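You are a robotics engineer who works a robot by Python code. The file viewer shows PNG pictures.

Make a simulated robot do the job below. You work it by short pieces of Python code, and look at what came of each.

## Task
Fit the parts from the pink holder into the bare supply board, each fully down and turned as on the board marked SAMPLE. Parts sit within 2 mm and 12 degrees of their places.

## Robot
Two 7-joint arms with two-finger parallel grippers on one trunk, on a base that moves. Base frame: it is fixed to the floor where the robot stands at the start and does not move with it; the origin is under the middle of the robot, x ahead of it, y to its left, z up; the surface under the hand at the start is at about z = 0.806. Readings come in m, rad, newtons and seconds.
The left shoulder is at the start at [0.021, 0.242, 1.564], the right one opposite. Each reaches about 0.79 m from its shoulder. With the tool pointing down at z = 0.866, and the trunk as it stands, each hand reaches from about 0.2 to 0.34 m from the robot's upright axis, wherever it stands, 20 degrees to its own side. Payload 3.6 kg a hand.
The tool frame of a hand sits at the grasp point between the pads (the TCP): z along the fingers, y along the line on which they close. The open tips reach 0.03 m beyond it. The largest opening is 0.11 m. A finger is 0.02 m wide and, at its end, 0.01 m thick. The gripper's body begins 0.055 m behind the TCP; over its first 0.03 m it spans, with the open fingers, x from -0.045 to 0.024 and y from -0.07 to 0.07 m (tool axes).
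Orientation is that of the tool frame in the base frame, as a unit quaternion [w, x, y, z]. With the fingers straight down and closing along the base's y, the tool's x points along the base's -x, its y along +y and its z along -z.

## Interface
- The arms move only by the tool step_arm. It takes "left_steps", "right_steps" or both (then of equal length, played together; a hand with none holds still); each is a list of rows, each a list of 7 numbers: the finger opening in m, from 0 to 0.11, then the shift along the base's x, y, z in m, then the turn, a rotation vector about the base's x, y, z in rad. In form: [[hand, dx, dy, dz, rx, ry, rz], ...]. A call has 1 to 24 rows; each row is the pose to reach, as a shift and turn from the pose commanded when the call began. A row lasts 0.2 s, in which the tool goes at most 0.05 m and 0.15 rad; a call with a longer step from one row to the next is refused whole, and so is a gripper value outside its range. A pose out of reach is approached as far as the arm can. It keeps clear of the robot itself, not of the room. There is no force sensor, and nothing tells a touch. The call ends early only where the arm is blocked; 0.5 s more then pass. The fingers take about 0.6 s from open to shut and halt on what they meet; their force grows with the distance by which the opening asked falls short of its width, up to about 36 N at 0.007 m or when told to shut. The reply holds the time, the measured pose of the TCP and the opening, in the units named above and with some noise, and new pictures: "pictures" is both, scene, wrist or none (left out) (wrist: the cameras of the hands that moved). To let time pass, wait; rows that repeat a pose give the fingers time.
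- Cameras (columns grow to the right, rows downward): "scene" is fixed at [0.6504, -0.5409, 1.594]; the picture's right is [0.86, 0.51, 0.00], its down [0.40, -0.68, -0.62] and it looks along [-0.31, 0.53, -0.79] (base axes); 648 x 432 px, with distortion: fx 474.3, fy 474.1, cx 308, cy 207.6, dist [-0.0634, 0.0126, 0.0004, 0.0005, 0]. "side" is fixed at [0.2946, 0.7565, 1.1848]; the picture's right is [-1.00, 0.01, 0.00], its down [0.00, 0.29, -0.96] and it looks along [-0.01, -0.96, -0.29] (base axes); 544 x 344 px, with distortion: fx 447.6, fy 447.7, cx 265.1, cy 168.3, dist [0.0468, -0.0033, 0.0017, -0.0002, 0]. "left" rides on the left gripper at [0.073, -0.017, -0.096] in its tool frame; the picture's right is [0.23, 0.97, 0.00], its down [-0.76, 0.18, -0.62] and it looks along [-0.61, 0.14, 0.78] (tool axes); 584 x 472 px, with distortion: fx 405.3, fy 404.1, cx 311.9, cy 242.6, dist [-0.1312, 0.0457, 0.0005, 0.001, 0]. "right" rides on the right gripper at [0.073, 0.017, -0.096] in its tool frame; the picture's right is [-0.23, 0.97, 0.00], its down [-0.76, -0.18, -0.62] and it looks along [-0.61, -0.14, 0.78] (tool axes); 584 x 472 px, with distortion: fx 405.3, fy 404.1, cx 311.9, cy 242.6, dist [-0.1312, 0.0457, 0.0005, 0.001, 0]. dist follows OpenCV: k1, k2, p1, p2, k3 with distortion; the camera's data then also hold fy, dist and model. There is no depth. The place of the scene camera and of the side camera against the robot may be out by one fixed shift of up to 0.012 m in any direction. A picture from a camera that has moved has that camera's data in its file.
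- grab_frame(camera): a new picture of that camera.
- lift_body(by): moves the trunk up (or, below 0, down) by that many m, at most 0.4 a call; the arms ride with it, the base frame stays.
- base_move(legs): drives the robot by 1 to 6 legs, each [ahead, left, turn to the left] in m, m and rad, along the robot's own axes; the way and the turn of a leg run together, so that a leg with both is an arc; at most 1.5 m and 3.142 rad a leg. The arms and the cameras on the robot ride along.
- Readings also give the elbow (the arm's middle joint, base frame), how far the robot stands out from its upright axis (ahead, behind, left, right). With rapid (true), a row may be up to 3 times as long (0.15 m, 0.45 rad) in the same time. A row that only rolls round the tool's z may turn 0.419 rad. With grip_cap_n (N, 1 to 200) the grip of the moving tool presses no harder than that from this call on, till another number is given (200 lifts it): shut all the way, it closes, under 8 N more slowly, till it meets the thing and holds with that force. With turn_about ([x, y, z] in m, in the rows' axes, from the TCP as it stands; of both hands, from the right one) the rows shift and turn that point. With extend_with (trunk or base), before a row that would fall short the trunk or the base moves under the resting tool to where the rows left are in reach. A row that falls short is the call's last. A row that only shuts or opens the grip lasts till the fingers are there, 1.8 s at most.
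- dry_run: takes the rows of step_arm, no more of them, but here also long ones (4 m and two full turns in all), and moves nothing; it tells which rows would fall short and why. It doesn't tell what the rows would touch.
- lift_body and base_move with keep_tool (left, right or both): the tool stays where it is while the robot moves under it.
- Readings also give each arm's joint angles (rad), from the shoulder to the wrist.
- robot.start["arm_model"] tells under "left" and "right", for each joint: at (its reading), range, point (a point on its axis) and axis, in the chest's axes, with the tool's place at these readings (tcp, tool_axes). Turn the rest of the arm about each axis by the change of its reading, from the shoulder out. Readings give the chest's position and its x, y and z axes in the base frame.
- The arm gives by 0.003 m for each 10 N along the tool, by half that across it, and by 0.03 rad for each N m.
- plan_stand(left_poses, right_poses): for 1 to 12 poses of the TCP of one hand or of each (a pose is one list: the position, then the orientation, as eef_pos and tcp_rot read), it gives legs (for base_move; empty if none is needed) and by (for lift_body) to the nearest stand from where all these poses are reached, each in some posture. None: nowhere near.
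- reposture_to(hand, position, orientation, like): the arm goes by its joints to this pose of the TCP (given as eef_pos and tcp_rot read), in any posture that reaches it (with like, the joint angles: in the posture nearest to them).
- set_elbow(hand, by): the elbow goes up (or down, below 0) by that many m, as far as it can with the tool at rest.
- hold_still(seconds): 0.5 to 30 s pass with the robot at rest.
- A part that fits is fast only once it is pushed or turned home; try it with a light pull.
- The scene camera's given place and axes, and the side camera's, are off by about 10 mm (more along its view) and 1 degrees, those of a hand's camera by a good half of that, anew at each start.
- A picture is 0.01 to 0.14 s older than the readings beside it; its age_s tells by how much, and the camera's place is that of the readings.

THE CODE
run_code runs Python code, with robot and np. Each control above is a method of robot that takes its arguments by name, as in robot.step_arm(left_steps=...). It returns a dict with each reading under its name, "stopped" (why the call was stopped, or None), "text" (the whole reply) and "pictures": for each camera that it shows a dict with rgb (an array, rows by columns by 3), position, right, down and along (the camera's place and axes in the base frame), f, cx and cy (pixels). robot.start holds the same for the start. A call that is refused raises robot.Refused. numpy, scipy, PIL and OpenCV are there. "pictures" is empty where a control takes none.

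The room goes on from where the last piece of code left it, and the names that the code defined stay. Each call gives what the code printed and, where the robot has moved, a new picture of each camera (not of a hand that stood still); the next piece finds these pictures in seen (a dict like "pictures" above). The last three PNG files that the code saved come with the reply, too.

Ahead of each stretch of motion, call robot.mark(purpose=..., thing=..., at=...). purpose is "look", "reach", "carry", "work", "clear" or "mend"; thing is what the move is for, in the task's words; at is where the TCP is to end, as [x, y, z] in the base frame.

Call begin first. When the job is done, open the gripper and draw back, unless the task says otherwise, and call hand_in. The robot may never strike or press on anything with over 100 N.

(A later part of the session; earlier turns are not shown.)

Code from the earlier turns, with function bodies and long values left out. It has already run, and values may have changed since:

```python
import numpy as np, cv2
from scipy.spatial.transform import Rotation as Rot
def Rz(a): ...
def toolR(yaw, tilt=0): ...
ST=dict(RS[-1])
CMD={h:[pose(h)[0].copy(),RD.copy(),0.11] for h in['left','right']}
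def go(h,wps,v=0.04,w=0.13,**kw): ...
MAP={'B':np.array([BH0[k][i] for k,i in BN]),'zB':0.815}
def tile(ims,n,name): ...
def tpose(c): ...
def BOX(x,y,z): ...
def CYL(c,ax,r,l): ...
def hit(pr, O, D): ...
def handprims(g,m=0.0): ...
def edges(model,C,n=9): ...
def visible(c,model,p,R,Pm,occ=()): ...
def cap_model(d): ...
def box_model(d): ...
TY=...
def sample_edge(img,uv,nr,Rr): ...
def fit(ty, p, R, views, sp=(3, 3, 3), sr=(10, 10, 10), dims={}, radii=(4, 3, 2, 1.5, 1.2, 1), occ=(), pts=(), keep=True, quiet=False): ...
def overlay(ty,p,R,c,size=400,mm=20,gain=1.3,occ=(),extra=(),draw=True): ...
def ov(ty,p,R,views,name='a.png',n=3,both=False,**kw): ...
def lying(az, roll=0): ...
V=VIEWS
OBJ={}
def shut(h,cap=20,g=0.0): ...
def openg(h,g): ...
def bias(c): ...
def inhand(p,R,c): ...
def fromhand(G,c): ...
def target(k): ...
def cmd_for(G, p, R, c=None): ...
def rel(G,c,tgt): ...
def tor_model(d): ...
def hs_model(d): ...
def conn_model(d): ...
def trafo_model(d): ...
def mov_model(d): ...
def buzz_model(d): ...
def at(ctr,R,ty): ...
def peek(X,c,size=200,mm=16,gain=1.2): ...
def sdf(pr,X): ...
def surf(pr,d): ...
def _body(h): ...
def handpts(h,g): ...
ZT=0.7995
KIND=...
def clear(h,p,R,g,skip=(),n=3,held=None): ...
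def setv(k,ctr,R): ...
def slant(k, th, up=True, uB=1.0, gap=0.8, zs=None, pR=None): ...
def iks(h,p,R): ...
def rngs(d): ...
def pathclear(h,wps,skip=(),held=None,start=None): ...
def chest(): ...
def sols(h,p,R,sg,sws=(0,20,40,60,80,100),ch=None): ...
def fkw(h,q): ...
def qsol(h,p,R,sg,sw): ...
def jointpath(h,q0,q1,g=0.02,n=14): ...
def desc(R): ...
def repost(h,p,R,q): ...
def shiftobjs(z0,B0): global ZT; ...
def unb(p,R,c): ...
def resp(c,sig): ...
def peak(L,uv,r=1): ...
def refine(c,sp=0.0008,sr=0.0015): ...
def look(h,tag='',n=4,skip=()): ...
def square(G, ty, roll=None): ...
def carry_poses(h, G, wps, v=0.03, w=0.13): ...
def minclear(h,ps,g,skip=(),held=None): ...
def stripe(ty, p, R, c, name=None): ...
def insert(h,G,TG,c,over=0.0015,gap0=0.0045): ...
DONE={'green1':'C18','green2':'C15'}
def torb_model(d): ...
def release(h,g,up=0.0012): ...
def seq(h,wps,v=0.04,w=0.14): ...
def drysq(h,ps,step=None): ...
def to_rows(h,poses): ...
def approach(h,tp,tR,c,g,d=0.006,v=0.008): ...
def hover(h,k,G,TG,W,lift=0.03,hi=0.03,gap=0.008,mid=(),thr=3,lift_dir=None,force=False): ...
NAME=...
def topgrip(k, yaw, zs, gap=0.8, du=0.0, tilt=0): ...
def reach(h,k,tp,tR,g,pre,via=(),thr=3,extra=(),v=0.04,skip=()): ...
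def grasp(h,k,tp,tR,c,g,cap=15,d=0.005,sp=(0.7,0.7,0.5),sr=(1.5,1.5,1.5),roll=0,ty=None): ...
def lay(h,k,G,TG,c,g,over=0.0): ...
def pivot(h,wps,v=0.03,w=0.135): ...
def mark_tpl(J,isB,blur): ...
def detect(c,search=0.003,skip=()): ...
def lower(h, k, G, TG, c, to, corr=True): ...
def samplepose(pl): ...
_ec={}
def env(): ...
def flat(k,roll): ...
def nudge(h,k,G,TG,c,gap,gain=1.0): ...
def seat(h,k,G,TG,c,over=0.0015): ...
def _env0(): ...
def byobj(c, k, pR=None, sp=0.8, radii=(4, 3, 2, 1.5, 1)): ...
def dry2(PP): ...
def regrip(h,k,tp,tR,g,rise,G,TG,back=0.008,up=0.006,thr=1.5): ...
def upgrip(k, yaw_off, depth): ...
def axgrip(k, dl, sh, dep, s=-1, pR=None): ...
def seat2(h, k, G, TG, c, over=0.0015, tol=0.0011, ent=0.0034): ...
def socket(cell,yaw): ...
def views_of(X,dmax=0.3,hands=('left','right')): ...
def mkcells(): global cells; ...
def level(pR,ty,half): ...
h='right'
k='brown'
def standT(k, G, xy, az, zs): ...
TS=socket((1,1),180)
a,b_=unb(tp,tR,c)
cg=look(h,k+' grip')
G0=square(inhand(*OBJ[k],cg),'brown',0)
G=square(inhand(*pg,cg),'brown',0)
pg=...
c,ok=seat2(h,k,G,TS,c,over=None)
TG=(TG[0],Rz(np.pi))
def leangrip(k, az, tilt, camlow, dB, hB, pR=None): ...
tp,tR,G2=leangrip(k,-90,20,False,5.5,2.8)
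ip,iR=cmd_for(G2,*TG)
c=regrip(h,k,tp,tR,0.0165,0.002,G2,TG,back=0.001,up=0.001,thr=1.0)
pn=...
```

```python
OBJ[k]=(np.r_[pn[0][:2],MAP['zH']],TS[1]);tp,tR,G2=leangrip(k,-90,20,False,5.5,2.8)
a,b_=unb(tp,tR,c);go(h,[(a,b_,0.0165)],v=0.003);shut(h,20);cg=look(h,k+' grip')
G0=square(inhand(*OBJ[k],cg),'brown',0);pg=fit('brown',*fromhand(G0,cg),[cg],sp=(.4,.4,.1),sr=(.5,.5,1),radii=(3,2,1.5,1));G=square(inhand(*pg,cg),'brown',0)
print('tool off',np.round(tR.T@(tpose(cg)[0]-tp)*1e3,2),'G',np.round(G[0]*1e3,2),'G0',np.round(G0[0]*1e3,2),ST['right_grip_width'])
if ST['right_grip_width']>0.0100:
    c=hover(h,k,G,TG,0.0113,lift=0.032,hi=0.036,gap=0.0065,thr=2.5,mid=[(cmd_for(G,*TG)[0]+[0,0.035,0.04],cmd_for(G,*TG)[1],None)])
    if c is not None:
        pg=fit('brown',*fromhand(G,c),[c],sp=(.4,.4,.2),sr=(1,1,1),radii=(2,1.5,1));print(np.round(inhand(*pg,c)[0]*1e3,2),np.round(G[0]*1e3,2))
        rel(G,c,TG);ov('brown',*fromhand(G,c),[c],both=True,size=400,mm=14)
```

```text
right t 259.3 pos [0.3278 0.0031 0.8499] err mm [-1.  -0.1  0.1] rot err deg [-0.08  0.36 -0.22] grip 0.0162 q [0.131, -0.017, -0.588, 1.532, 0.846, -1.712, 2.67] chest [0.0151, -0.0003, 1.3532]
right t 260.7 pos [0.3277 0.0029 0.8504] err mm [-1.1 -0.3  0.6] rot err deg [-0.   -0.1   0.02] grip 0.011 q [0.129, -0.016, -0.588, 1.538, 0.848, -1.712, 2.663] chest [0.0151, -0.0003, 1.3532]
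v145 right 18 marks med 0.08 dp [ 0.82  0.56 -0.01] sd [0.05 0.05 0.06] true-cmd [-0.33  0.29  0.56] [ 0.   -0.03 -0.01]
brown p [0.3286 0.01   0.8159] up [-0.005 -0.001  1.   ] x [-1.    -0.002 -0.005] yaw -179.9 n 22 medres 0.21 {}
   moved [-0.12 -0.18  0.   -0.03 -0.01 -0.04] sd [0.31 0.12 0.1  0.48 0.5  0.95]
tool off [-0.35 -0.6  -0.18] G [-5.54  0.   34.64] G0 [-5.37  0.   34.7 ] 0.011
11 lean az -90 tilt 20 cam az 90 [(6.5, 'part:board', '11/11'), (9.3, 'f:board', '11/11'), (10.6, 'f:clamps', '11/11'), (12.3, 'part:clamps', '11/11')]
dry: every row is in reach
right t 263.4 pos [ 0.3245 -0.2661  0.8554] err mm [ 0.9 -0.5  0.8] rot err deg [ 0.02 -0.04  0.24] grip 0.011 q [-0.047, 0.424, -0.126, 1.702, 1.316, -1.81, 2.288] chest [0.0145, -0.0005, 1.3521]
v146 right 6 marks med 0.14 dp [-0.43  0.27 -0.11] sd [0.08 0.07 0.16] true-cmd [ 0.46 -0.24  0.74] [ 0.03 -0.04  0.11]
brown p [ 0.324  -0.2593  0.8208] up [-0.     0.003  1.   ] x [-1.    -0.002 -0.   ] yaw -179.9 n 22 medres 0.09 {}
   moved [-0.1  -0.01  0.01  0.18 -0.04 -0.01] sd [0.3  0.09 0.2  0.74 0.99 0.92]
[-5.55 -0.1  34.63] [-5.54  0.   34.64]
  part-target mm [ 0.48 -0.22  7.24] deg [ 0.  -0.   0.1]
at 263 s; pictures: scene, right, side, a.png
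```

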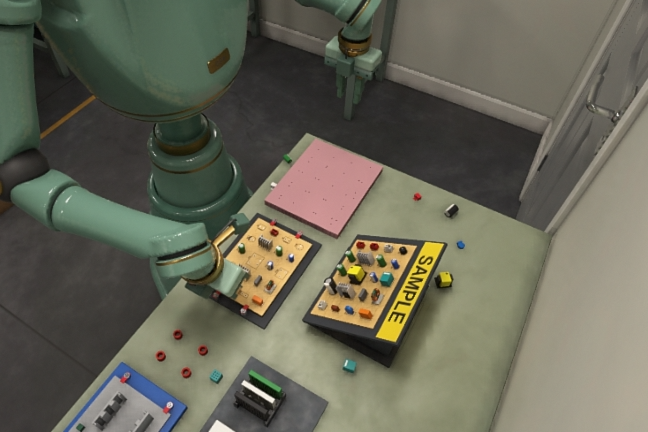

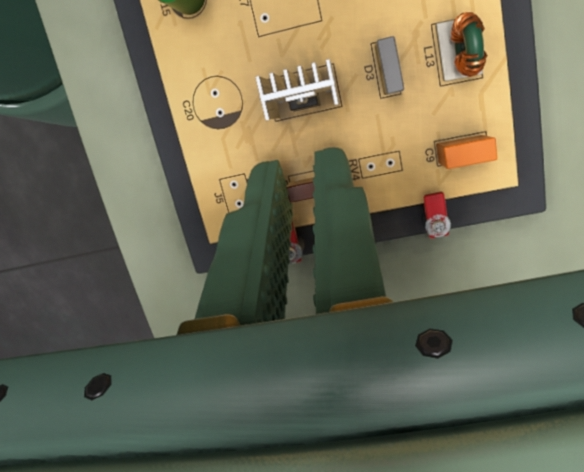

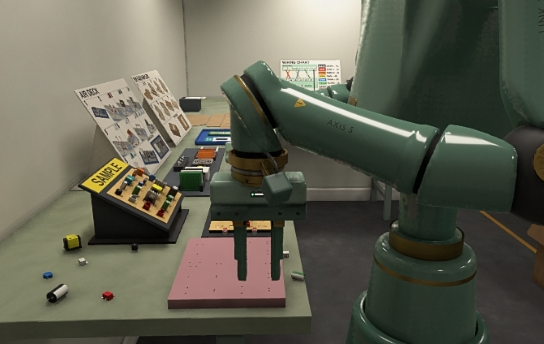

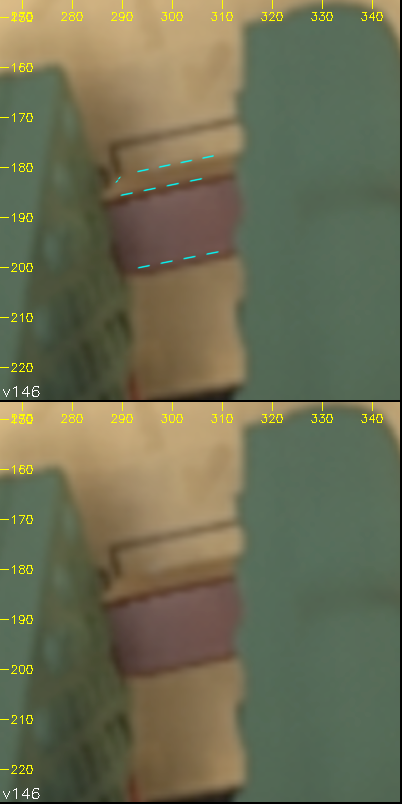

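```python
c,ok=seat2(h,k,G,TG,c,over=0.0012);print(ok)
ov('brown',*fromhand(G,c),[c],both=True,size=400,mm=14)
vs=[V[i] for i in (142,143,144,145)]
pg3=fit('green',*OBJ['green3'],vs+[V[126],V[128]],sp=(1,1,.2),sr=(2,2,6),radii=(3,2,1.5,1))
pw=fit('conn',*OBJ['wconn2'],vs+[V[1]],sp=(1,1,.2),sr=(.3,4,.3),radii=(3,2,1.5,1),occ=[env()['holder']])
tile([overlay('green',*pg3,V[i],size=400,mm=18) for i in (142,144,126)]+[overlay('conn',*pw,V[i],size=400,mm=14) for i in (142,144,1)],3,'b.png')
```

```text
part-target mm [ 0.48 -0.22  7.24] deg [ 0.  -0.   0.1]
right t 264.5 pos [ 0.3243 -0.2637  0.8504] err mm [1.1 1.7 0.5] rot err deg [-0.06 -0.09  0.07] grip 0.011 q [-0.049, 0.417, -0.129, 1.689, 1.3, -1.792, 2.274] chest [0.0145, -0.0006, 1.3521]
v147 right 6 marks med 0.08 dp [-1.19 -1.22  0.03] sd [0.07 0.07 0.14] true-cmd [-0.07  0.48  0.51] [-0.07 -0.09  0.02]
  part-target mm [-0.44  0.64  2.37] deg [-0.1 -0.1  0. ]
right t 265.4 pos [ 0.3231 -0.2664  0.8471] err mm [-0.5 -0.4  0.8] rot err deg [-0.06 -0.09  0.07] grip 0.011 q [-0.045, 0.415, -0.129, 1.674, 1.295, -1.784, 2.26] chest [0.0144, -0.0005, 1.3521]
v148 right 6 marks med 0.09 dp [0.67 0.58 0.15] sd [0.07 0.06 0.14] true-cmd [0.15 0.21 0.9 ] [-0.05 -0.11  0.02]
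  part-target mm [ 0.23 -0.25 -0.81] deg [-0.  -0.1  0. ]
True
green p [0.2454 0.0734 0.8064] up [-0.896  0.445  0.   ] x [-0.431 -0.867 -0.25 ] yaw -116.4 n 470 medres 0.28 {}
   moved [-0.42  0.55 -0.64 -0.07  0.24  3.2 ] sd [0.09 0.07 0.11 0.35 0.24 0.88]
conn p [ 0.2535 -0.0001  0.8052] up [ 0.02  -1.     0.001] x [1.    0.02  0.001] yaw 1.1 n 381 medres 0.21 {}
   moved [-0.02  0.3  -0.03 -0.04  0.28  0.  ] sd [0.11 0.05 0.16 0.26 0.57 0.29]
at 265 s; pictures: scene, right, side, a.png, b.png
```

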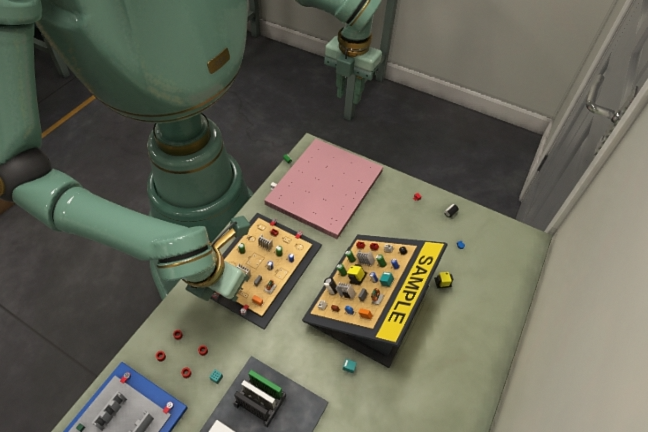

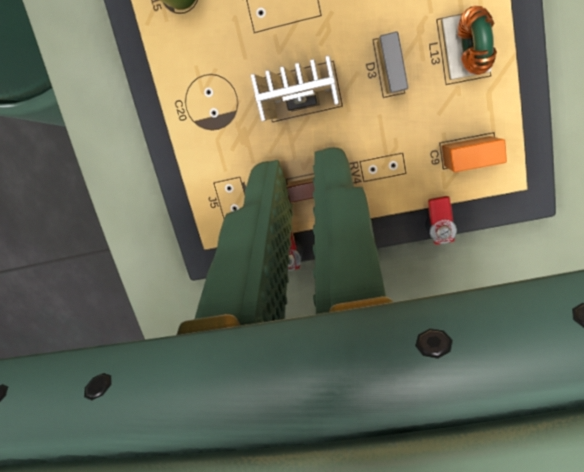

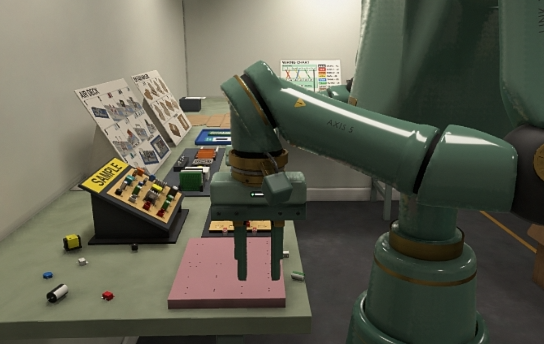

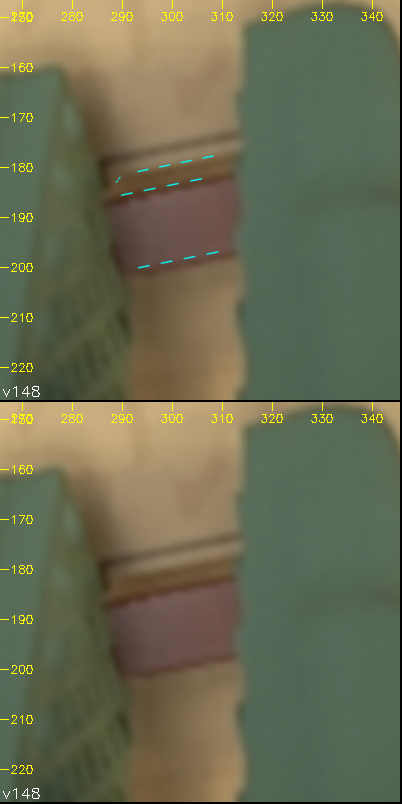

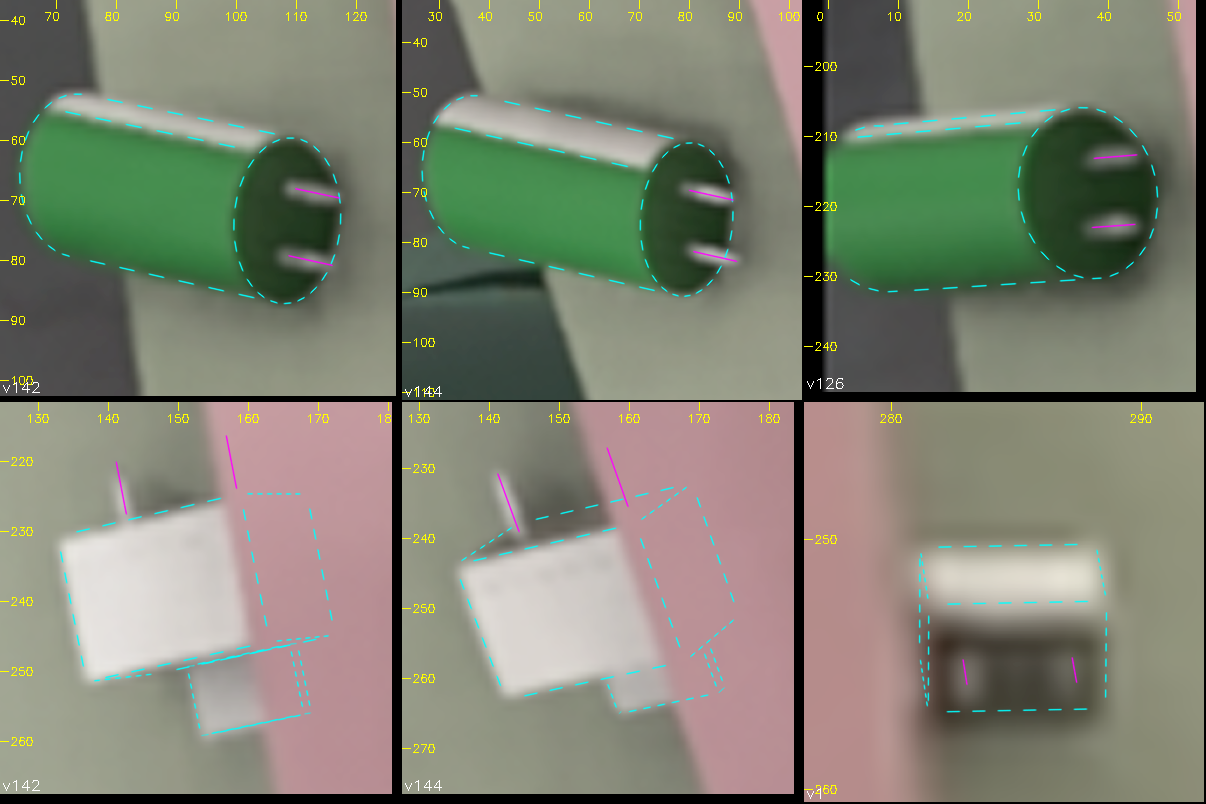

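```python
DONE['brown']='F1';OBJ['brown']=TG;TY['blue']['d'].update(H=15.45,D=9.1)
OBJ['green3']=pg3;OBJ['wconn2']=pw
k='wconn2';p,R=OBJ[k];u=R[:,2]
yaw=np.degrees(np.arctan2(u[1],u[0]))+90;tR=toolR(yaw)
tip=p+u*(9.33-4.3)/2e3-R[:,0]*0.0030;tip[2]=ZT+0.0024;tp=tip-0.03*tR[:,2]
print(yaw,clear(h,tp,tR,0.020,(k,),3),clear(h,tp,tR,0.020,(),1))
robot.mark(purpose='clear',thing=NAME['brown'],at=[float(x) for x in CMD[h][0]+[0,0,0.03]])
release(h,0.0155,up=0.0008);p_,R_,_=CMD[h]
pre=tp+[-0.001,0,0.016]
c=reach(h,k,tp,tR,0.021,pre,via=[(p_+[0,-0.004,0.022],R_,0.0155),(p_+[-0.015,0.03,0.045],toolR(-70,-15),0.018),(pre+[0.002,-0.03,0.025],tR,0.021)],thr=1.5)
if c is not None:
    ov('conn',*OBJ[k],[c],both=True,size=400,mm=14)
```

```text
1.1392423091864714 [(2.0, 'f:holder'), (2.4, 'f:table'), (50.8, 'f:green3')] [(1.4, 'f:wconn2')]
right t 266.1 pos [ 0.3226 -0.2664  0.849 ] err mm [-1.  -0.4  1.9] rot err deg [-0.06 -0.09  0.07] grip 0.0149 q [-0.047, 0.417, -0.127, 1.677, 1.297, -1.784, 2.262] chest [0.0144, -0.0006, 1.3521]
15 lean az -180 tilt 0 cam az -179 [(4.6, 'f:holder', '14/14'), (10.5, 'f:wconn2', '14/14'), (16.0, 'f:hs1', '1/14'), (18.4, 'f:table', '14/14')]
dry: every row is in reach
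right t 269.9 pos [ 0.2509 -0.0025  0.8506] err mm [1.3 0.2 1.2] rot err deg [0.11 0.   0.24] grip 0.0212 q [0.209, 0.113, -1.049, 1.663, 0.88, -2.025, 1.707] chest [0.0146, -0.0001, 1.3516]
v149 right 8 marks med 0.07 dp [-1.63  0.1   0.24] sd [0.08 0.09 0.1 ] true-cmd [-0.29  0.28  1.46] [0.08 0.02 0.3 ]
at 270 s; pictures: scene, right, side, a.png
```

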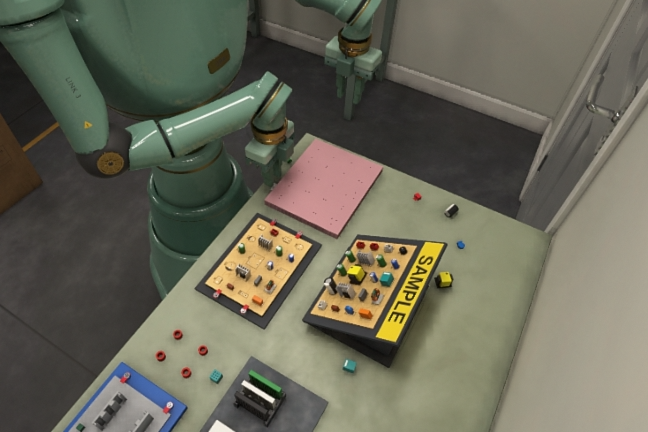

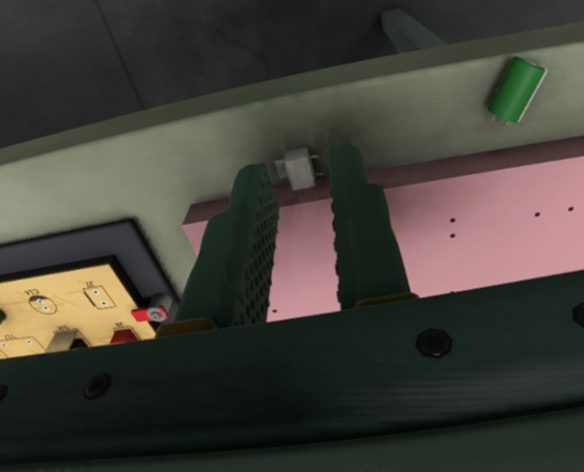

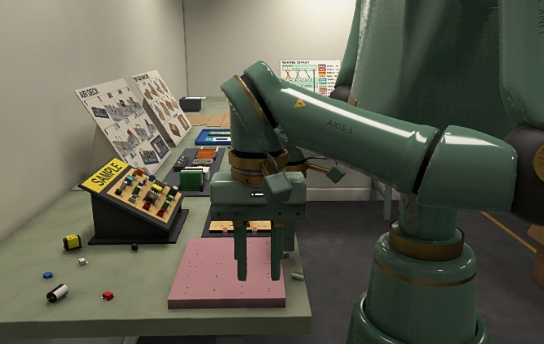

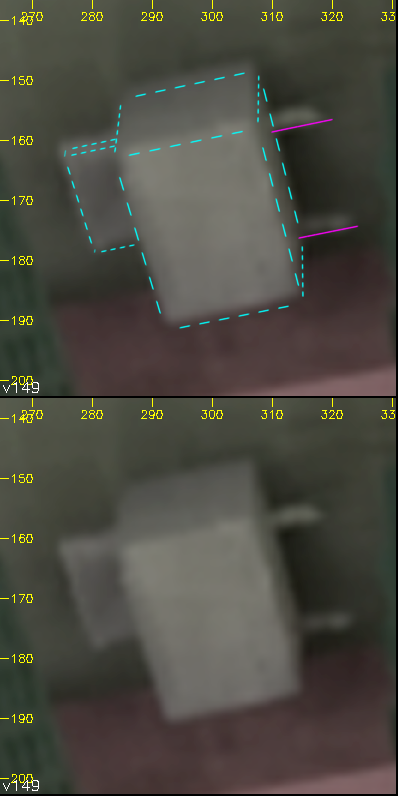

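```python
pn=fit('conn',*OBJ[k],[c,V[142],V[144]],sp=(1,1,.2),sr=(.3,2,.3),radii=(3,2,1.5,1));OBJ[k]=pn;p,R=pn
tip=p+u*(9.33-4.3)/2e3-R[:,0]*0.0028;tip[2]=ZT+0.0021;tp=tip-0.03*tR[:,2]
a,b_=unb(tp,tR,c);go(h,[(a+[0,0,0.005],b_,0.024),(a,b_,0.024)],v=0.008);shut(h,10);cg=look(h,k+' grip')
pg=fit('conn',*OBJ[k],[cg],sp=(.5,1,.3),sr=(1,1.5,1),radii=(3,2,1.5,1));G=inhand(*pg,cg);print(np.round(G[0]*1e3,2),np.round((tpose(cg)[0]-tp)*1e3,2))
ov('conn',*pg,[cg],both=True,size=400,mm=14)
```

```text
conn p [ 0.2531 -0.0003  0.8048] up [ 0.028 -1.     0.004] x [1.    0.028 0.001] yaw 1.6 n 427 medres 0.08 {}
   moved [-0.32 -0.17 -0.39 -0.17  0.44  0.03] sd [0.06 0.04 0.09 0.26 0.47 0.29]
right t 270.9 pos [ 0.2512 -0.0032  0.8332] err mm [ 0.5 -0.1  1.6] rot err deg [0.08 0.02 0.08] grip 0.0241 q [0.22, 0.113, -1.065, 1.595, 0.838, -1.929, 1.669] chest [0.0145, -0.0004, 1.3516]
right t 272.1 pos [ 0.2513 -0.003   0.8338] err mm [0.6 0.1 2.2] rot err deg [0.08 0.13 0.08] grip 0.0131 q [0.22, 0.113, -1.063, 1.597, 0.841, -1.934, 1.669] chest [0.0145, -0.0005, 1.3516]
v150 right 5 marks med 0.04 dp [-0.03 -0.1  -0.51] sd [0.09 0.1  0.11] true-cmd [0.59 0.04 1.67] [0.12 0.14 0.05]
conn p [ 0.2536 -0.0004  0.8049] up [ 0.02  -1.     0.009] x [ 1.     0.019 -0.005] yaw 1.1 n 51 medres 0.37 {}
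   moved [ 0.37 -0.09  0.11 -0.32 -0.46 -0.37] sd [0.19 0.19 0.28 0.95 1.17 0.93]
[-2.39  2.68 28.38] [ 0.88 -0.23  0.21]
at 272 s; pictures: scene, right, side, a.png
```

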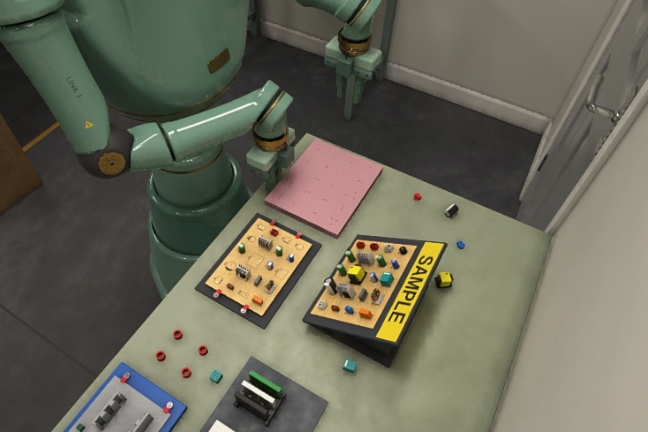

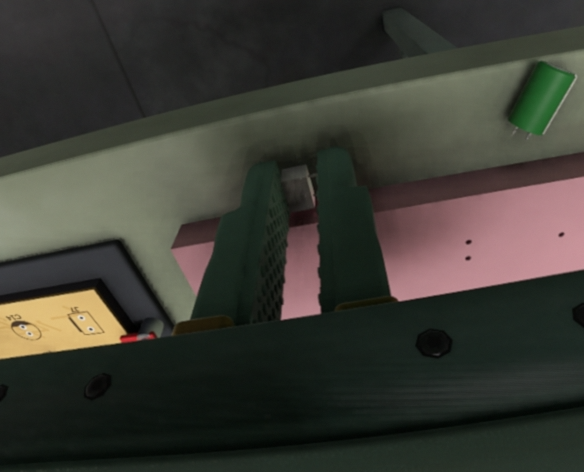

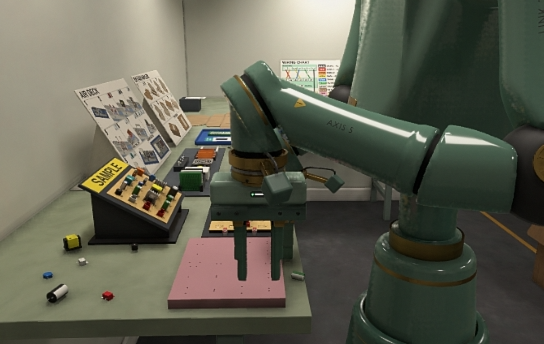

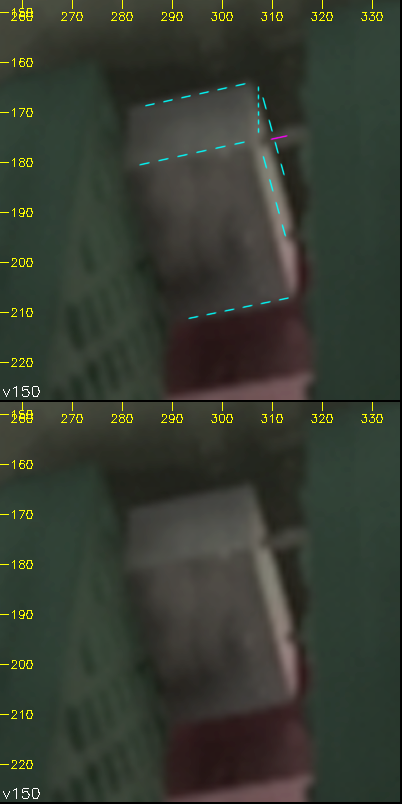

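```python
ZT=0.8005;_ec.clear()
TL=(np.array([0.308,-0.012,MAP['zH']+0.0043]),lying(-90,-90))
c=hover(h,k,G,TL,0.0131,lift_dir=np.array([-0.001,0,0.024]),hi=0.011,gap=0.004,thr=1.0)
if c is not None:
    pg=fit('conn',*fromhand(G,c),[c],sp=(.5,.5,.3),sr=(2,2,2),radii=(2,1.5,1));print(np.round(inhand(*pg,c)[0]*1e3,2),np.round(G[0]*1e3,2),ST['right_grip_width'])
    rel(G,c,TL);ov('conn',*fromhand(G,c),[c],both=True,size=400,mm=14)
```

```text
4 lean az -108 tilt 1 cam az 180 [(4.0, 'part:holder', '4/4'), (6.4, 'f:holder', '4/4'), (19.4, 'part:table', '4/4'), (21.9, 'f:table', '4/4')]
dry: every row is in reach
right t 273.4 pos [ 0.3053 -0.015   0.8534] err mm [-0.2 -0.   0.8] rot err deg [-0.23 -0.16 -0.  ] grip 0.0131 q [0.3, 0.096, -0.962, 1.559, 0.923, -1.986, 1.616] chest [0.0145, -0.0004, 1.3516]
v151 right 18 marks med 0.12 dp [-0.05  0.48  0.59] sd [0.04 0.04 0.05] true-cmd [-0.26  0.44  1.42] [-0.22 -0.14 -0.06]
conn p [ 0.308  -0.0118  0.8253] up [-0.021 -0.998  0.056] x [ 1.    -0.022 -0.01 ] yaw -1.2 n 63 medres 0.23 {}
   moved [ 0.01 -0.1   0.05 -3.01 -1.16 -0.74] sd [0.19 0.11 0.28 1.21 0.94 1.58]
[-2.54  2.57 28.7 ] [-2.39  2.68 28.38] 0.0131
  part-target mm [-0.19  0.33  5.41] deg [-0.2 -0.1 -0.1]
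at 273 s; pictures: scene, right, side, a.png
```

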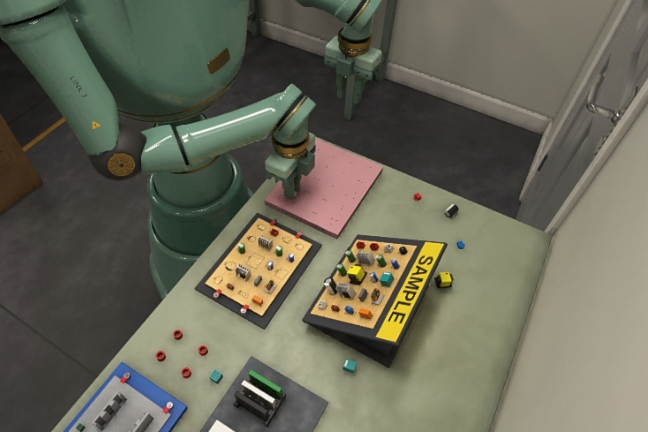

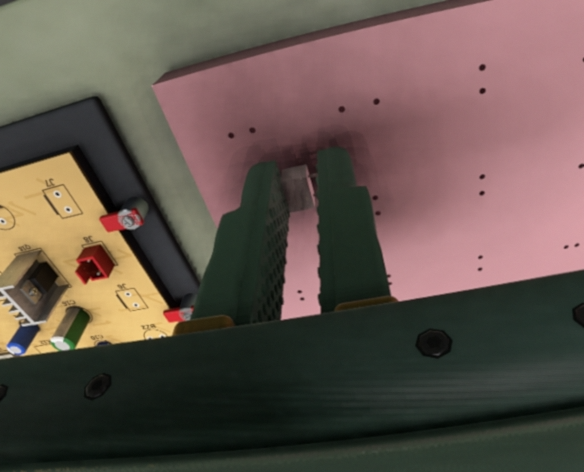

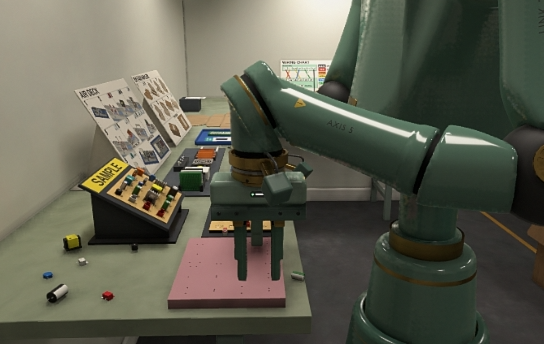

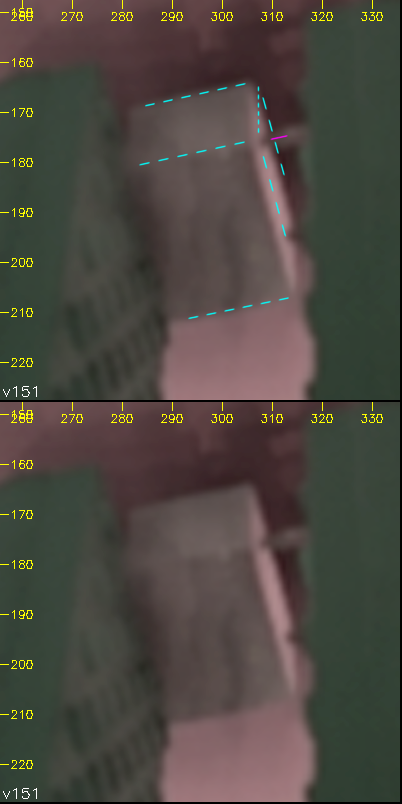

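```python
c1=lay(h,k,G,TL,c,0.021,over=0.0)
p,R=OBJ[k];OBJ[k]=(p,lying(np.degrees(np.arctan2(R[1,2],R[0,2])),-90))
TG=target('J5')
tp,tR,G2=slant(k,48,up=True,uB=-0.7,gap=0.9,zs=MAP['zH']);ip,iR=cmd_for(G2,*TG)
print(desc(tR),clear(h,tp,tR,0.018,(k,),2),desc(iR),clear(h,ip+[0,0,0.001],iR,0.017,(k,),3),rngs(iks(h,ip,iR)))
c=regrip(h,k,tp,tR,0.0185,0.012,G2,TG,back=0.005,up=0.004,thr=1.2)
if c is not None:
    pn=fit('conn',*OBJ[k],[c],sp=(1,1,.1),sr=(.3,4,.3),radii=(3,2,1.5,1));ov('conn',*pn,[c],both=True,size=400,mm=14)
```

```text
right t 274.2 pos [ 0.304  -0.0145  0.8488] err mm [-1.8  0.9  1.6] rot err deg [ 0.   -0.07 -0.18] grip 0.0131 q [0.302, 0.099, -0.965, 1.541, 0.915, -1.951, 1.595] chest [0.0142, -0.0005, 1.3517]
v152 right 16 marks med 0.11 dp [ 1.43 -0.56 -0.27] sd [0.04 0.04 0.05] true-cmd [-0.34  0.34  1.37] [-0.01 -0.08 -0.1 ]
  part-target mm [-0.11  0.   -0.04] deg [ 0.2  0.1 -0. ]
right t 275.0 pos [ 0.3059 -0.0158  0.8473] err mm [ 0.1 -0.4  0.1] rot err deg [-0.11  0.04 -0.18] grip 0.0211 q [0.302, 0.099, -0.965, 1.538, 0.913, -1.948, 1.593] chest [0.0144, -0.0005, 1.3516]
lean az -90 tilt 48 cam az 90 [(0.9, 'f:holder'), (16.3, 'f:table')] lean az 180 tilt 42 cam az 180 [(0.3, 'f:board'), (8.9, 'f:carrier'), (13.4, 'f:table')] {1: (30, 120), -1: (-10, 120)}
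[(5.8, 'f:wconn2', '15/15'), (8.2, 'f:holder', '15/15'), (23.7, 'f:table', '15/15'), (27.9, 'b:rconn1', '15/15')]
dry: every row is in reach
right t 278.5 pos [ 0.3083 -0.044   0.8516] err mm [ 0.4 -0.  -0.1] rot err deg [0.16 0.04 0.15] grip 0.0181 q [-0.038, 0.115, -0.311, 1.566, 1.363, -1.501, 2.129] chest [0.0146, -0.0005, 1.3517]
v153 right 15 marks med 0.09 dp [0.33 0.32 0.43] sd [0.07 0.06 0.12] true-cmd [0.76 0.32 0.35] [ 0.16 -0.    0.08]
conn p [ 0.3078 -0.0123  0.8202] up [ 0.028 -1.     0.   ] x [ 1.     0.028 -0.001] yaw 1.6 n 146 medres 0.28 {}
   moved [ 0.05 -0.27 -0.   -0.03  1.62 -0.03] sd [0.06 0.08 0.1  0.29 0.61 0.29]
at 278 s; pictures: scene, right, side, a.png
```

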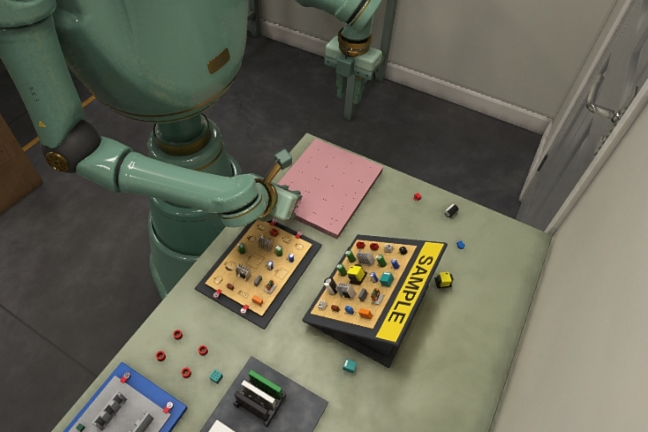

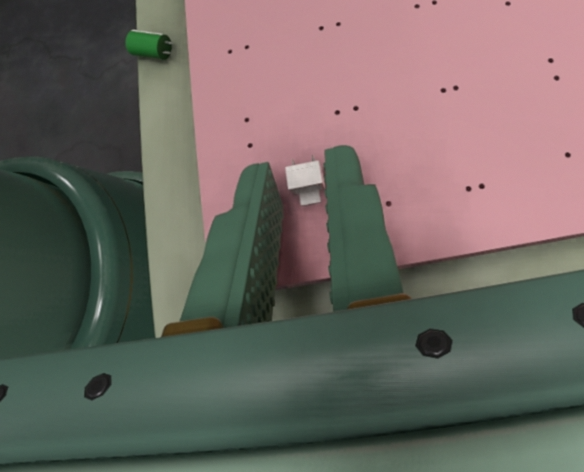

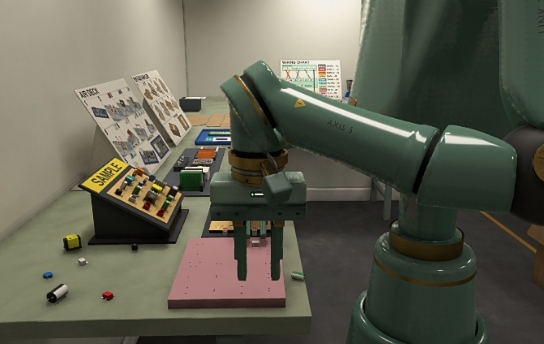

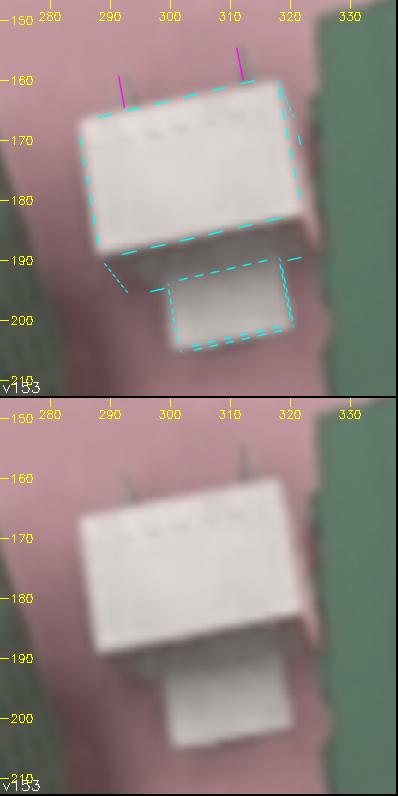

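```python
OBJ[k]=pn;tp,tR,G2=slant(k,52,up=True,uB=-0.4,gap=0.9,zs=MAP['zH']);print(clear(h,tp,tR,0.018,(k,),3))
cg,G,G0=grasp(h,k,tp,tR,c,0.018,cap=18,d=0.003,sp=(.4,.4,.2),sr=(1,1,1))
print(ST['right_grip_width'])
if ST['right_grip_width']>0.012:
    ip,iR=cmd_for(G,*TG)
    c=hover(h,k,G,TG,0.013,lift=0.032,hi=0.03,gap=0.0066,thr=2.5,mid=[(ip+[-0.008,0.05,0.042],iR,None)])
    if c is not None:
        pg=fit('conn',*fromhand(G,c),[c],sp=(.4,.4,.4),sr=(1.5,1.5,1.5),radii=(2,1.5,1));print(np.round(inhand(*pg,c)[0]*1e3,2),np.round(G[0]*1e3,2))
        rel(G,c,TG);ov('conn',*fromhand(G,c),[c],both=True,size=400,mm=14)
```

```text
[(0.9, 'f:holder'), (15.8, 'b:rconn1'), (16.3, 'f:table')]
right t 279.2 pos [ 0.3069 -0.0411  0.8444] err mm [-0.9  0.9  1.6] rot err deg [-0.17  0.12  0.1 ] grip 0.0181 q [-0.019, 0.108, -0.298, 1.484, 1.44, -1.492, 2.03] chest [0.0142, -0.0002, 1.3517]
right t 280.8 pos [ 0.307  -0.0415  0.8445] err mm [-0.8  0.5  1.7] rot err deg [-0.42  0.15  0.21] grip 0.0126 q [-0.019, 0.11, -0.3, 1.484, 1.442, -1.492, 2.032] chest [0.0145, -0.0005, 1.3517]
v154 right 18 marks med 0.09 dp [ 0.32  0.46 -0.88] sd [0.06 0.05 0.11] true-cmd [-0.48  0.92  0.78] [-0.32  0.14  0.06]
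conn p [ 0.3062 -0.0118  0.8203] up [ 0.034 -0.999  0.004] x [ 0.999  0.034 -0.001] yaw 2.0 n 59 medres 0.39 {}
   moved [-0.19  0.55  0.06 -0.21  0.39  0.08] sd [0.13 0.11 0.19 0.84 0.85 0.96]
tool off [ 0.73 -1.22  0.24] G [-0.03  0.   37.47] G0 [-0.4   0.   37.06]
0.0126
20 lean az 180 tilt 38 cam az 180 [(6.3, 'f:board', '20/20'), (6.6, 'part:board', '20/20'), (12.2, 'part:clamps', '20/20'), (14.8, 'f:carrier', '20/20')]
dry: every row is in reach
right t 285.2 pos [ 0.2705 -0.2583  0.8506] err mm [-0.9 -0.2  1. ] rot err deg [ 0.15  0.09 -0.43] grip 0.0126 q [-0.265, 0.82, -0.759, 2.004, -0.087, -1.025, 1.548] chest [0.0144, -0.0006, 1.3518]
v155 right 4 marks med 0.11 dp [ 0.15 -0.73  0.24] sd [0.49 0.12 0.26] true-cmd [-0.72 -0.97  1.24] [ 0.16  0.06 -0.45]
conn p [ 0.2938 -0.2594  0.8214] up [0.016 0.013 1.   ] x [ 0.004  1.    -0.013] yaw 89.8 n 60 medres 0.35 {}
   moved [ 0.03 -0.15 -0.02  0.88  0.91  0.23] sd [0.36 0.13 0.17 1.31 1.07 1.34]
[ 0.04 -0.26 37.43] [-0.03  0.   37.47]
  part-target mm [-0.75 -1.07  7.82] deg [ 0.2  0.1 -0.4]
at 285 s; pictures: scene, right, side, a.png
```

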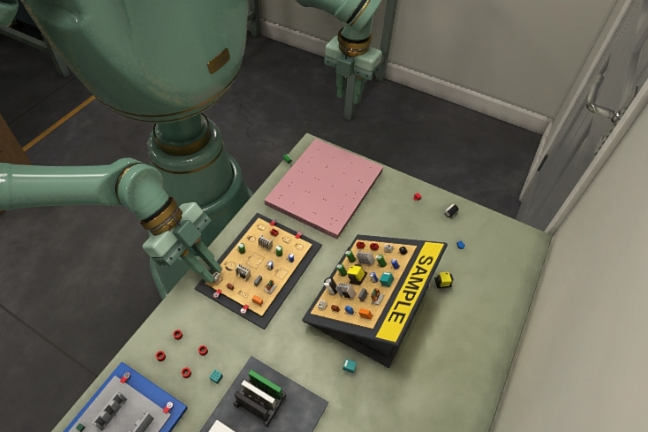

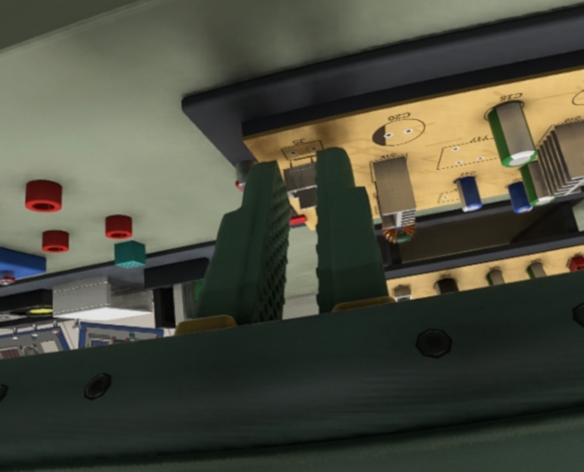

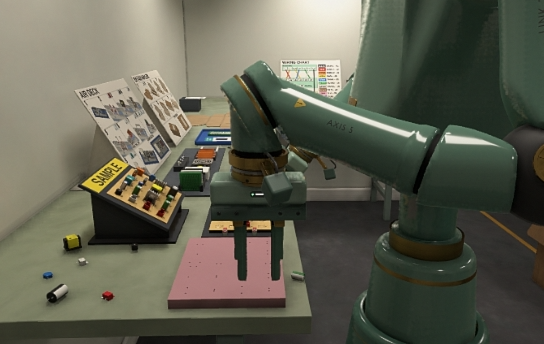

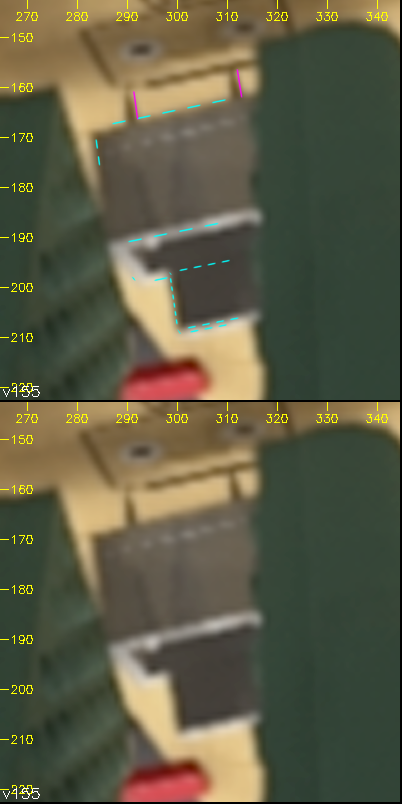

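```python
G=(G[0]+[0,-0.00022,0],G[1])
c,ok=seat2(h,k,G,TG,c,over=0.0002);print(ok)
ov('conn',*fromhand(G,c),[c],both=True,size=400,mm=14)
```

```text
part-target mm [-0.75 -1.29  7.82] deg [ 0.2  0.1 -0.4]
right t 286.2 pos [ 0.2721 -0.2571  0.8482] err mm [ 0.1 -0.2  3.8] rot err deg [ 0.   -0.17 -0.36] grip 0.0126 q [-0.262, 0.805, -0.763, 1.986, -0.101, -1.016, 1.548] chest [0.0126, 0.0005, 1.3538]
v156 right 4 marks med 0.21 dp [-0.72  0.61 -1.12] sd [0.51 0.13 0.26] true-cmd [-0.66  0.4   2.71] [ 0.03 -0.2  -0.39]
  part-target mm [0.12 1.2  4.17] deg [ 0.  -0.2 -0.4]
right t 286.8 pos [ 0.2719 -0.2573  0.848 ] err mm [0.  1.1 4. ] rot err deg [ 0.22 -0.42 -0.29] grip 0.0126 q [-0.264, 0.806, -0.761, 1.984, -0.11, -1.009, 1.55] chest [0.0127, 0.0007, 1.3537]
v157 right 4 marks med 0.17 dp [-0.4   0.57 -1.37] sd [0.5  0.12 0.25] true-cmd [-0.39  1.66  2.65] [ 0.23 -0.43 -0.32]
  part-target mm [0.36 1.09 3.81] deg [ 0.2 -0.4 -0.3]
right t 287.5 pos [ 0.2716 -0.2595  0.8429] err mm [ 0.2  0.3 -0.7] rot err deg [ 0.33 -0.17 -0.25] grip 0.0126 q [-0.262, 0.81, -0.763, 1.976, -0.106, -0.997, 1.548] chest [0.0139, -0.0005, 1.3534]
v158 right 4 marks med 0.08 dp [0.13 0.87 0.93] sd [0.49 0.12 0.24] true-cmd [0.28 1.14 0.25] [ 0.35 -0.18 -0.23]
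  part-target mm [ 0.45 -0.71  0.91] deg [ 0.3 -0.2 -0.2]
right t 288.0 pos [ 0.2716 -0.2593  0.8426] err mm [ 0.6 -0.2  0.1] rot err deg [ 0.04 -0.17 -0.47] grip 0.0126 q [-0.262, 0.805, -0.763, 1.972, -0.11, -1.004, 1.548] chest [0.0137, -0.0005, 1.3535]
v159 right 5 marks med 0.08 dp [-0.4   0.89  1.12] sd [0.46 0.12 0.23] true-cmd [0.2  0.65 1.25] [ 0.07 -0.19 -0.43]
  part-target mm [-0.07 -0.71  0.8 ] deg [ 0.1 -0.2 -0.4]
True
at 288 s; pictures: scene, right, side, a.png
```

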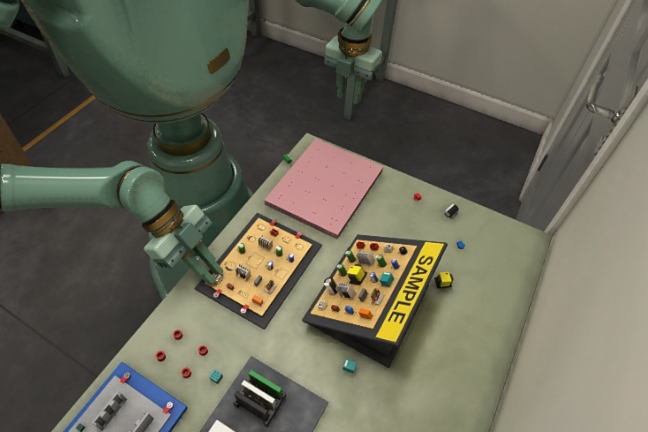

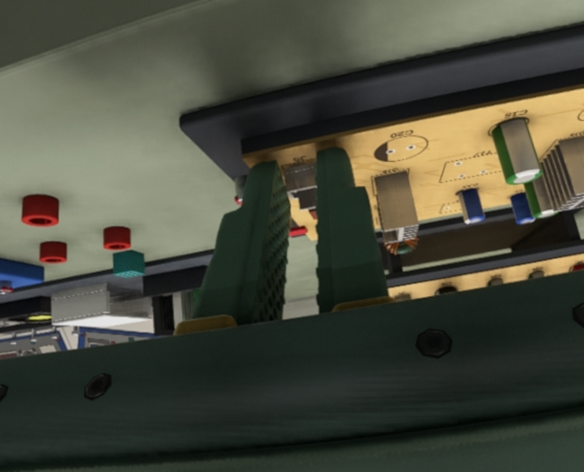

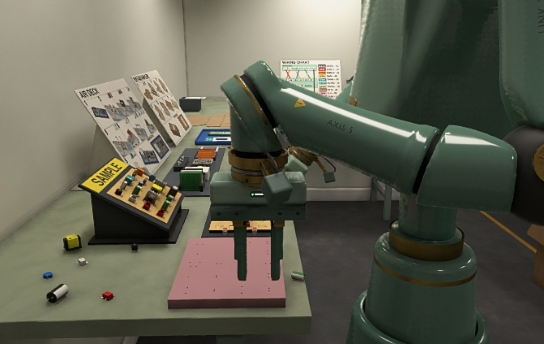

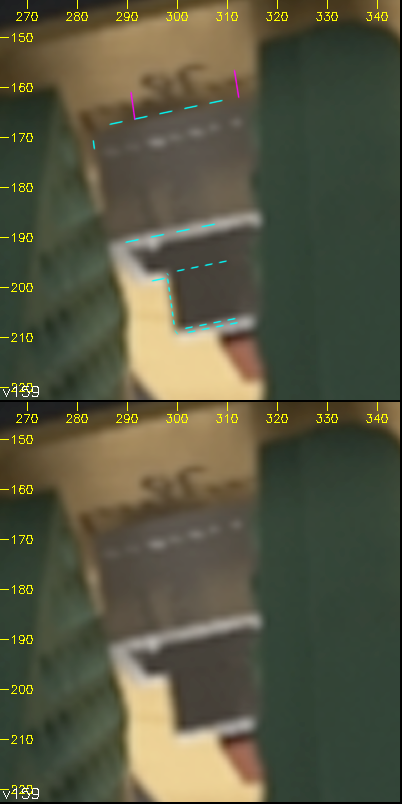

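```python
DONE['wconn2']='J5';OBJ['wconn2']=TG
far=('rconn2','wconn1','bigcap','mov','trafo','buzz','relay')
for kk in far: print(kk,views_of(OBJ[kk][0],0.42))
print({k_:v for k_,v in ST.items() if 'right' not in k_ and 'left' not in k_})
def quat(R): q=Rot.from_matrix(R).as_quat();return [float(q[3]),float(q[0]),float(q[1]),float(q[2])]
def P7(p,R): return [float(x) for x in p]+quat(R)
for nm,L,Rr in (('mov',[P7([0.656,0.059,0.832],toolR(45))],None),('trafo',[P7([0.655,-0.043,0.84],toolR(-50))],None),('relay',None,[P7([0.578,-0.29,0.84],toolR(90,25))]),('big',[P7([0.61,0.126,0.835],toolR(-20))],None)):
    kw={}
    if L: kw['left_poses']=L
    if Rr: kw['right_poses']=Rr
    print(nm,robot.plan_stand(**kw)['text'])
```

```text
rconn2 [(6, 0.31, 17), (72, 0.39, 0), (119, 0.25, 10), (120, 0.24, 9), (137, 0.38, 29), (138, 0.38, 27), (140, 0.38, 25), (141, 0.38, 22)]
wconn1 [(63, 0.32, 0), (64, 0.31, 0), (65, 0.31, 0), (119, 0.31, 10), (120, 0.29, 9), (124, 0.3, 5), (125, 0.29, 5), (137, 0.42, 29), (138, 0.42, 27), (140, 0.42, 25), (141, 0.42, 22)]
bigcap [(119, 0.32, 10), (120, 0.3, 9)]
mov [(119, 0.34, 10), (120, 0.32, 9), (124, 0.33, 5), (125, 0.32, 5)]
trafo [(63, 0.33, 0), (64, 0.32, 0), (65, 0.32, 0), (119, 0.35, 10), (124, 0.34, 5), (125, 0.33, 5)]
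buzz [(5, 0.4, 39), (6, 0.34, 17), (16, 0.32, 32), (20, 0.41, 27), (21, 0.39, 22), (29, 0.36, 9), (36, 0.41, 10), (37, 0.41, 12), (50, 0.41, 11), (63, 0.23, 0), (64, 0.22, 0), (65, 0.22, 0), (66, 0.35, 18), (69, 0.36, 11), (70, 0.36, 4), (83, 0.36, 7), (84, 0.35, 4), (89, 0.24, 12), (90, 0.23, 14), (92, 0.24, 15), (94, 0.22, 15), (98, 0.23, 13), (99, 0.24, 13), (119, 0.24, 10), (120, 0.23, 9), (124, 0.23, 5), (125, 0.22, 5), (129, 0.26, 20), (130, 0.26, 19), (137, 0.33, 29), (138, 0.33, 27), (140, 0.33, 25), (141, 0.33, 22)]
relay [(50, 0.41, 11), (63, 0.3, 0), (64, 0.29, 0), (65, 0.29, 0), (124, 0.41, 5), (125, 0.4, 5)]
{'stopped': None, 'text': 't: 2.0\nleft_eef_pos: [0.3885, 0.1342, 1.1251]\nleft_tcp_rot: [0.0, 0.0, 1.0, 0.0]\nleft_grip_width: 0.1098\nleft_joint angles: [0.209, -0.094, -0.243, 1.618, 0.822, -2.334, 1.11]\nleft_elbow: [0.1095, 0.2013, 1.2647]\nright_eef_pos: [0.3728, -0.1768, 1.1402]\nright_tcp_rot: [0.0, 0.001, 1.0, 0.0]\nright_grip_width: 0.1101\nright_joint angles: [0.97, 0.686, -1.55, 1.766, -2.573, 1.571, -2.459]\nright_elbow: [0.236, -0.417, 1.4171]\ntrunk travel left (down, up): [-0.677, 0.086]\nrobot x, y, heading: [-0.0014, 0.0046, 0.001]\nstands out: [0.446, 0.281, 0.3, 0.481]\nchest position: [0.001, 0.0001, 1.564]\nchest axes: [[1.0, 0.0, -0.0022], [0.0, 1.0, 0.0001], [0.0022, -0.0001, 1.0]]', 't': 288.0, 'robot x, y, heading': [-0.0014, 0.0046, 0.001], 'stands out': [0.357, 0.281, 0.448, 0.53], 'chest position': [0.0137, -0.0005, 1.3535], 'chest axes': [[0.9992, 0.0, -0.0399], [0.0, 1.0, -0.0001], [0.0399, 0.0001, 0.9992]], 'pictures': {}}
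mov legs: [[0.15, -0.075, 0.0]]
by: -0.2
trafo legs: [[0.15, -0.075, 0.0]]
by: -0.2
relay legs: []
by: -0.3
big legs: [[0.075, 0.0, 0.0]]
by: -0.2
at 288 s; pictures: scene, side
```

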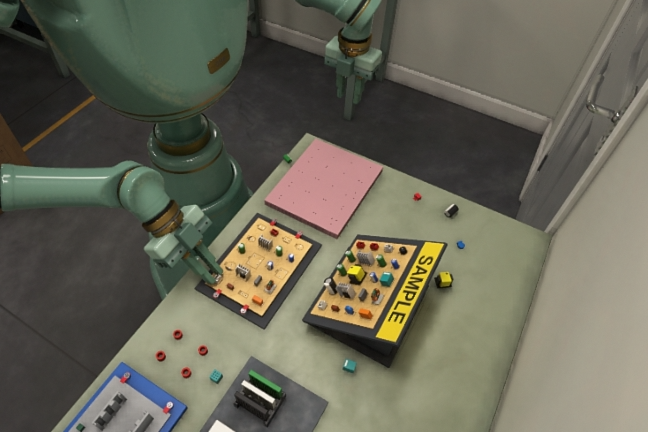

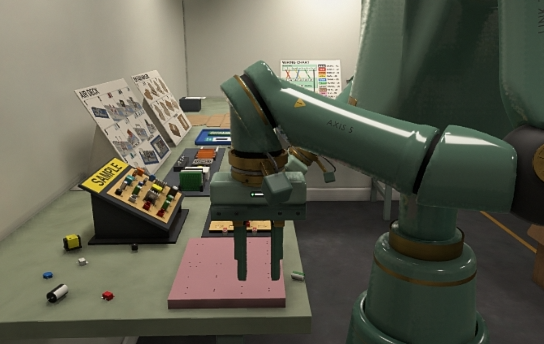

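```python
sel={'rconn2':(120,137,6,1,0),'wconn1':(124,125,63,1,0),'bigcap':(119,124,120,1,0),'mov':(119,124,125,1,0),'trafo':(119,63,137,1,0),'relay':(63,65,50,1,0),'buzz':(119,120,99,63,137)}
def row(kk,draw): return [overlay(KIND[kk],*OBJ[kk],V[i],size=300,mm=24 if kk in('bigcap','trafo') else 16,draw=draw) for i in sel[kk]]
tile(sum([row(kk,False) for kk in ('rconn2','wconn1','bigcap','mov')],[]),5,'a.png')
tile(sum([row(kk,False) for kk in ('trafo','relay','buzz')],[]),5,'b.png')
```

```text
at 288 s; pictures: a.png, b.png
```

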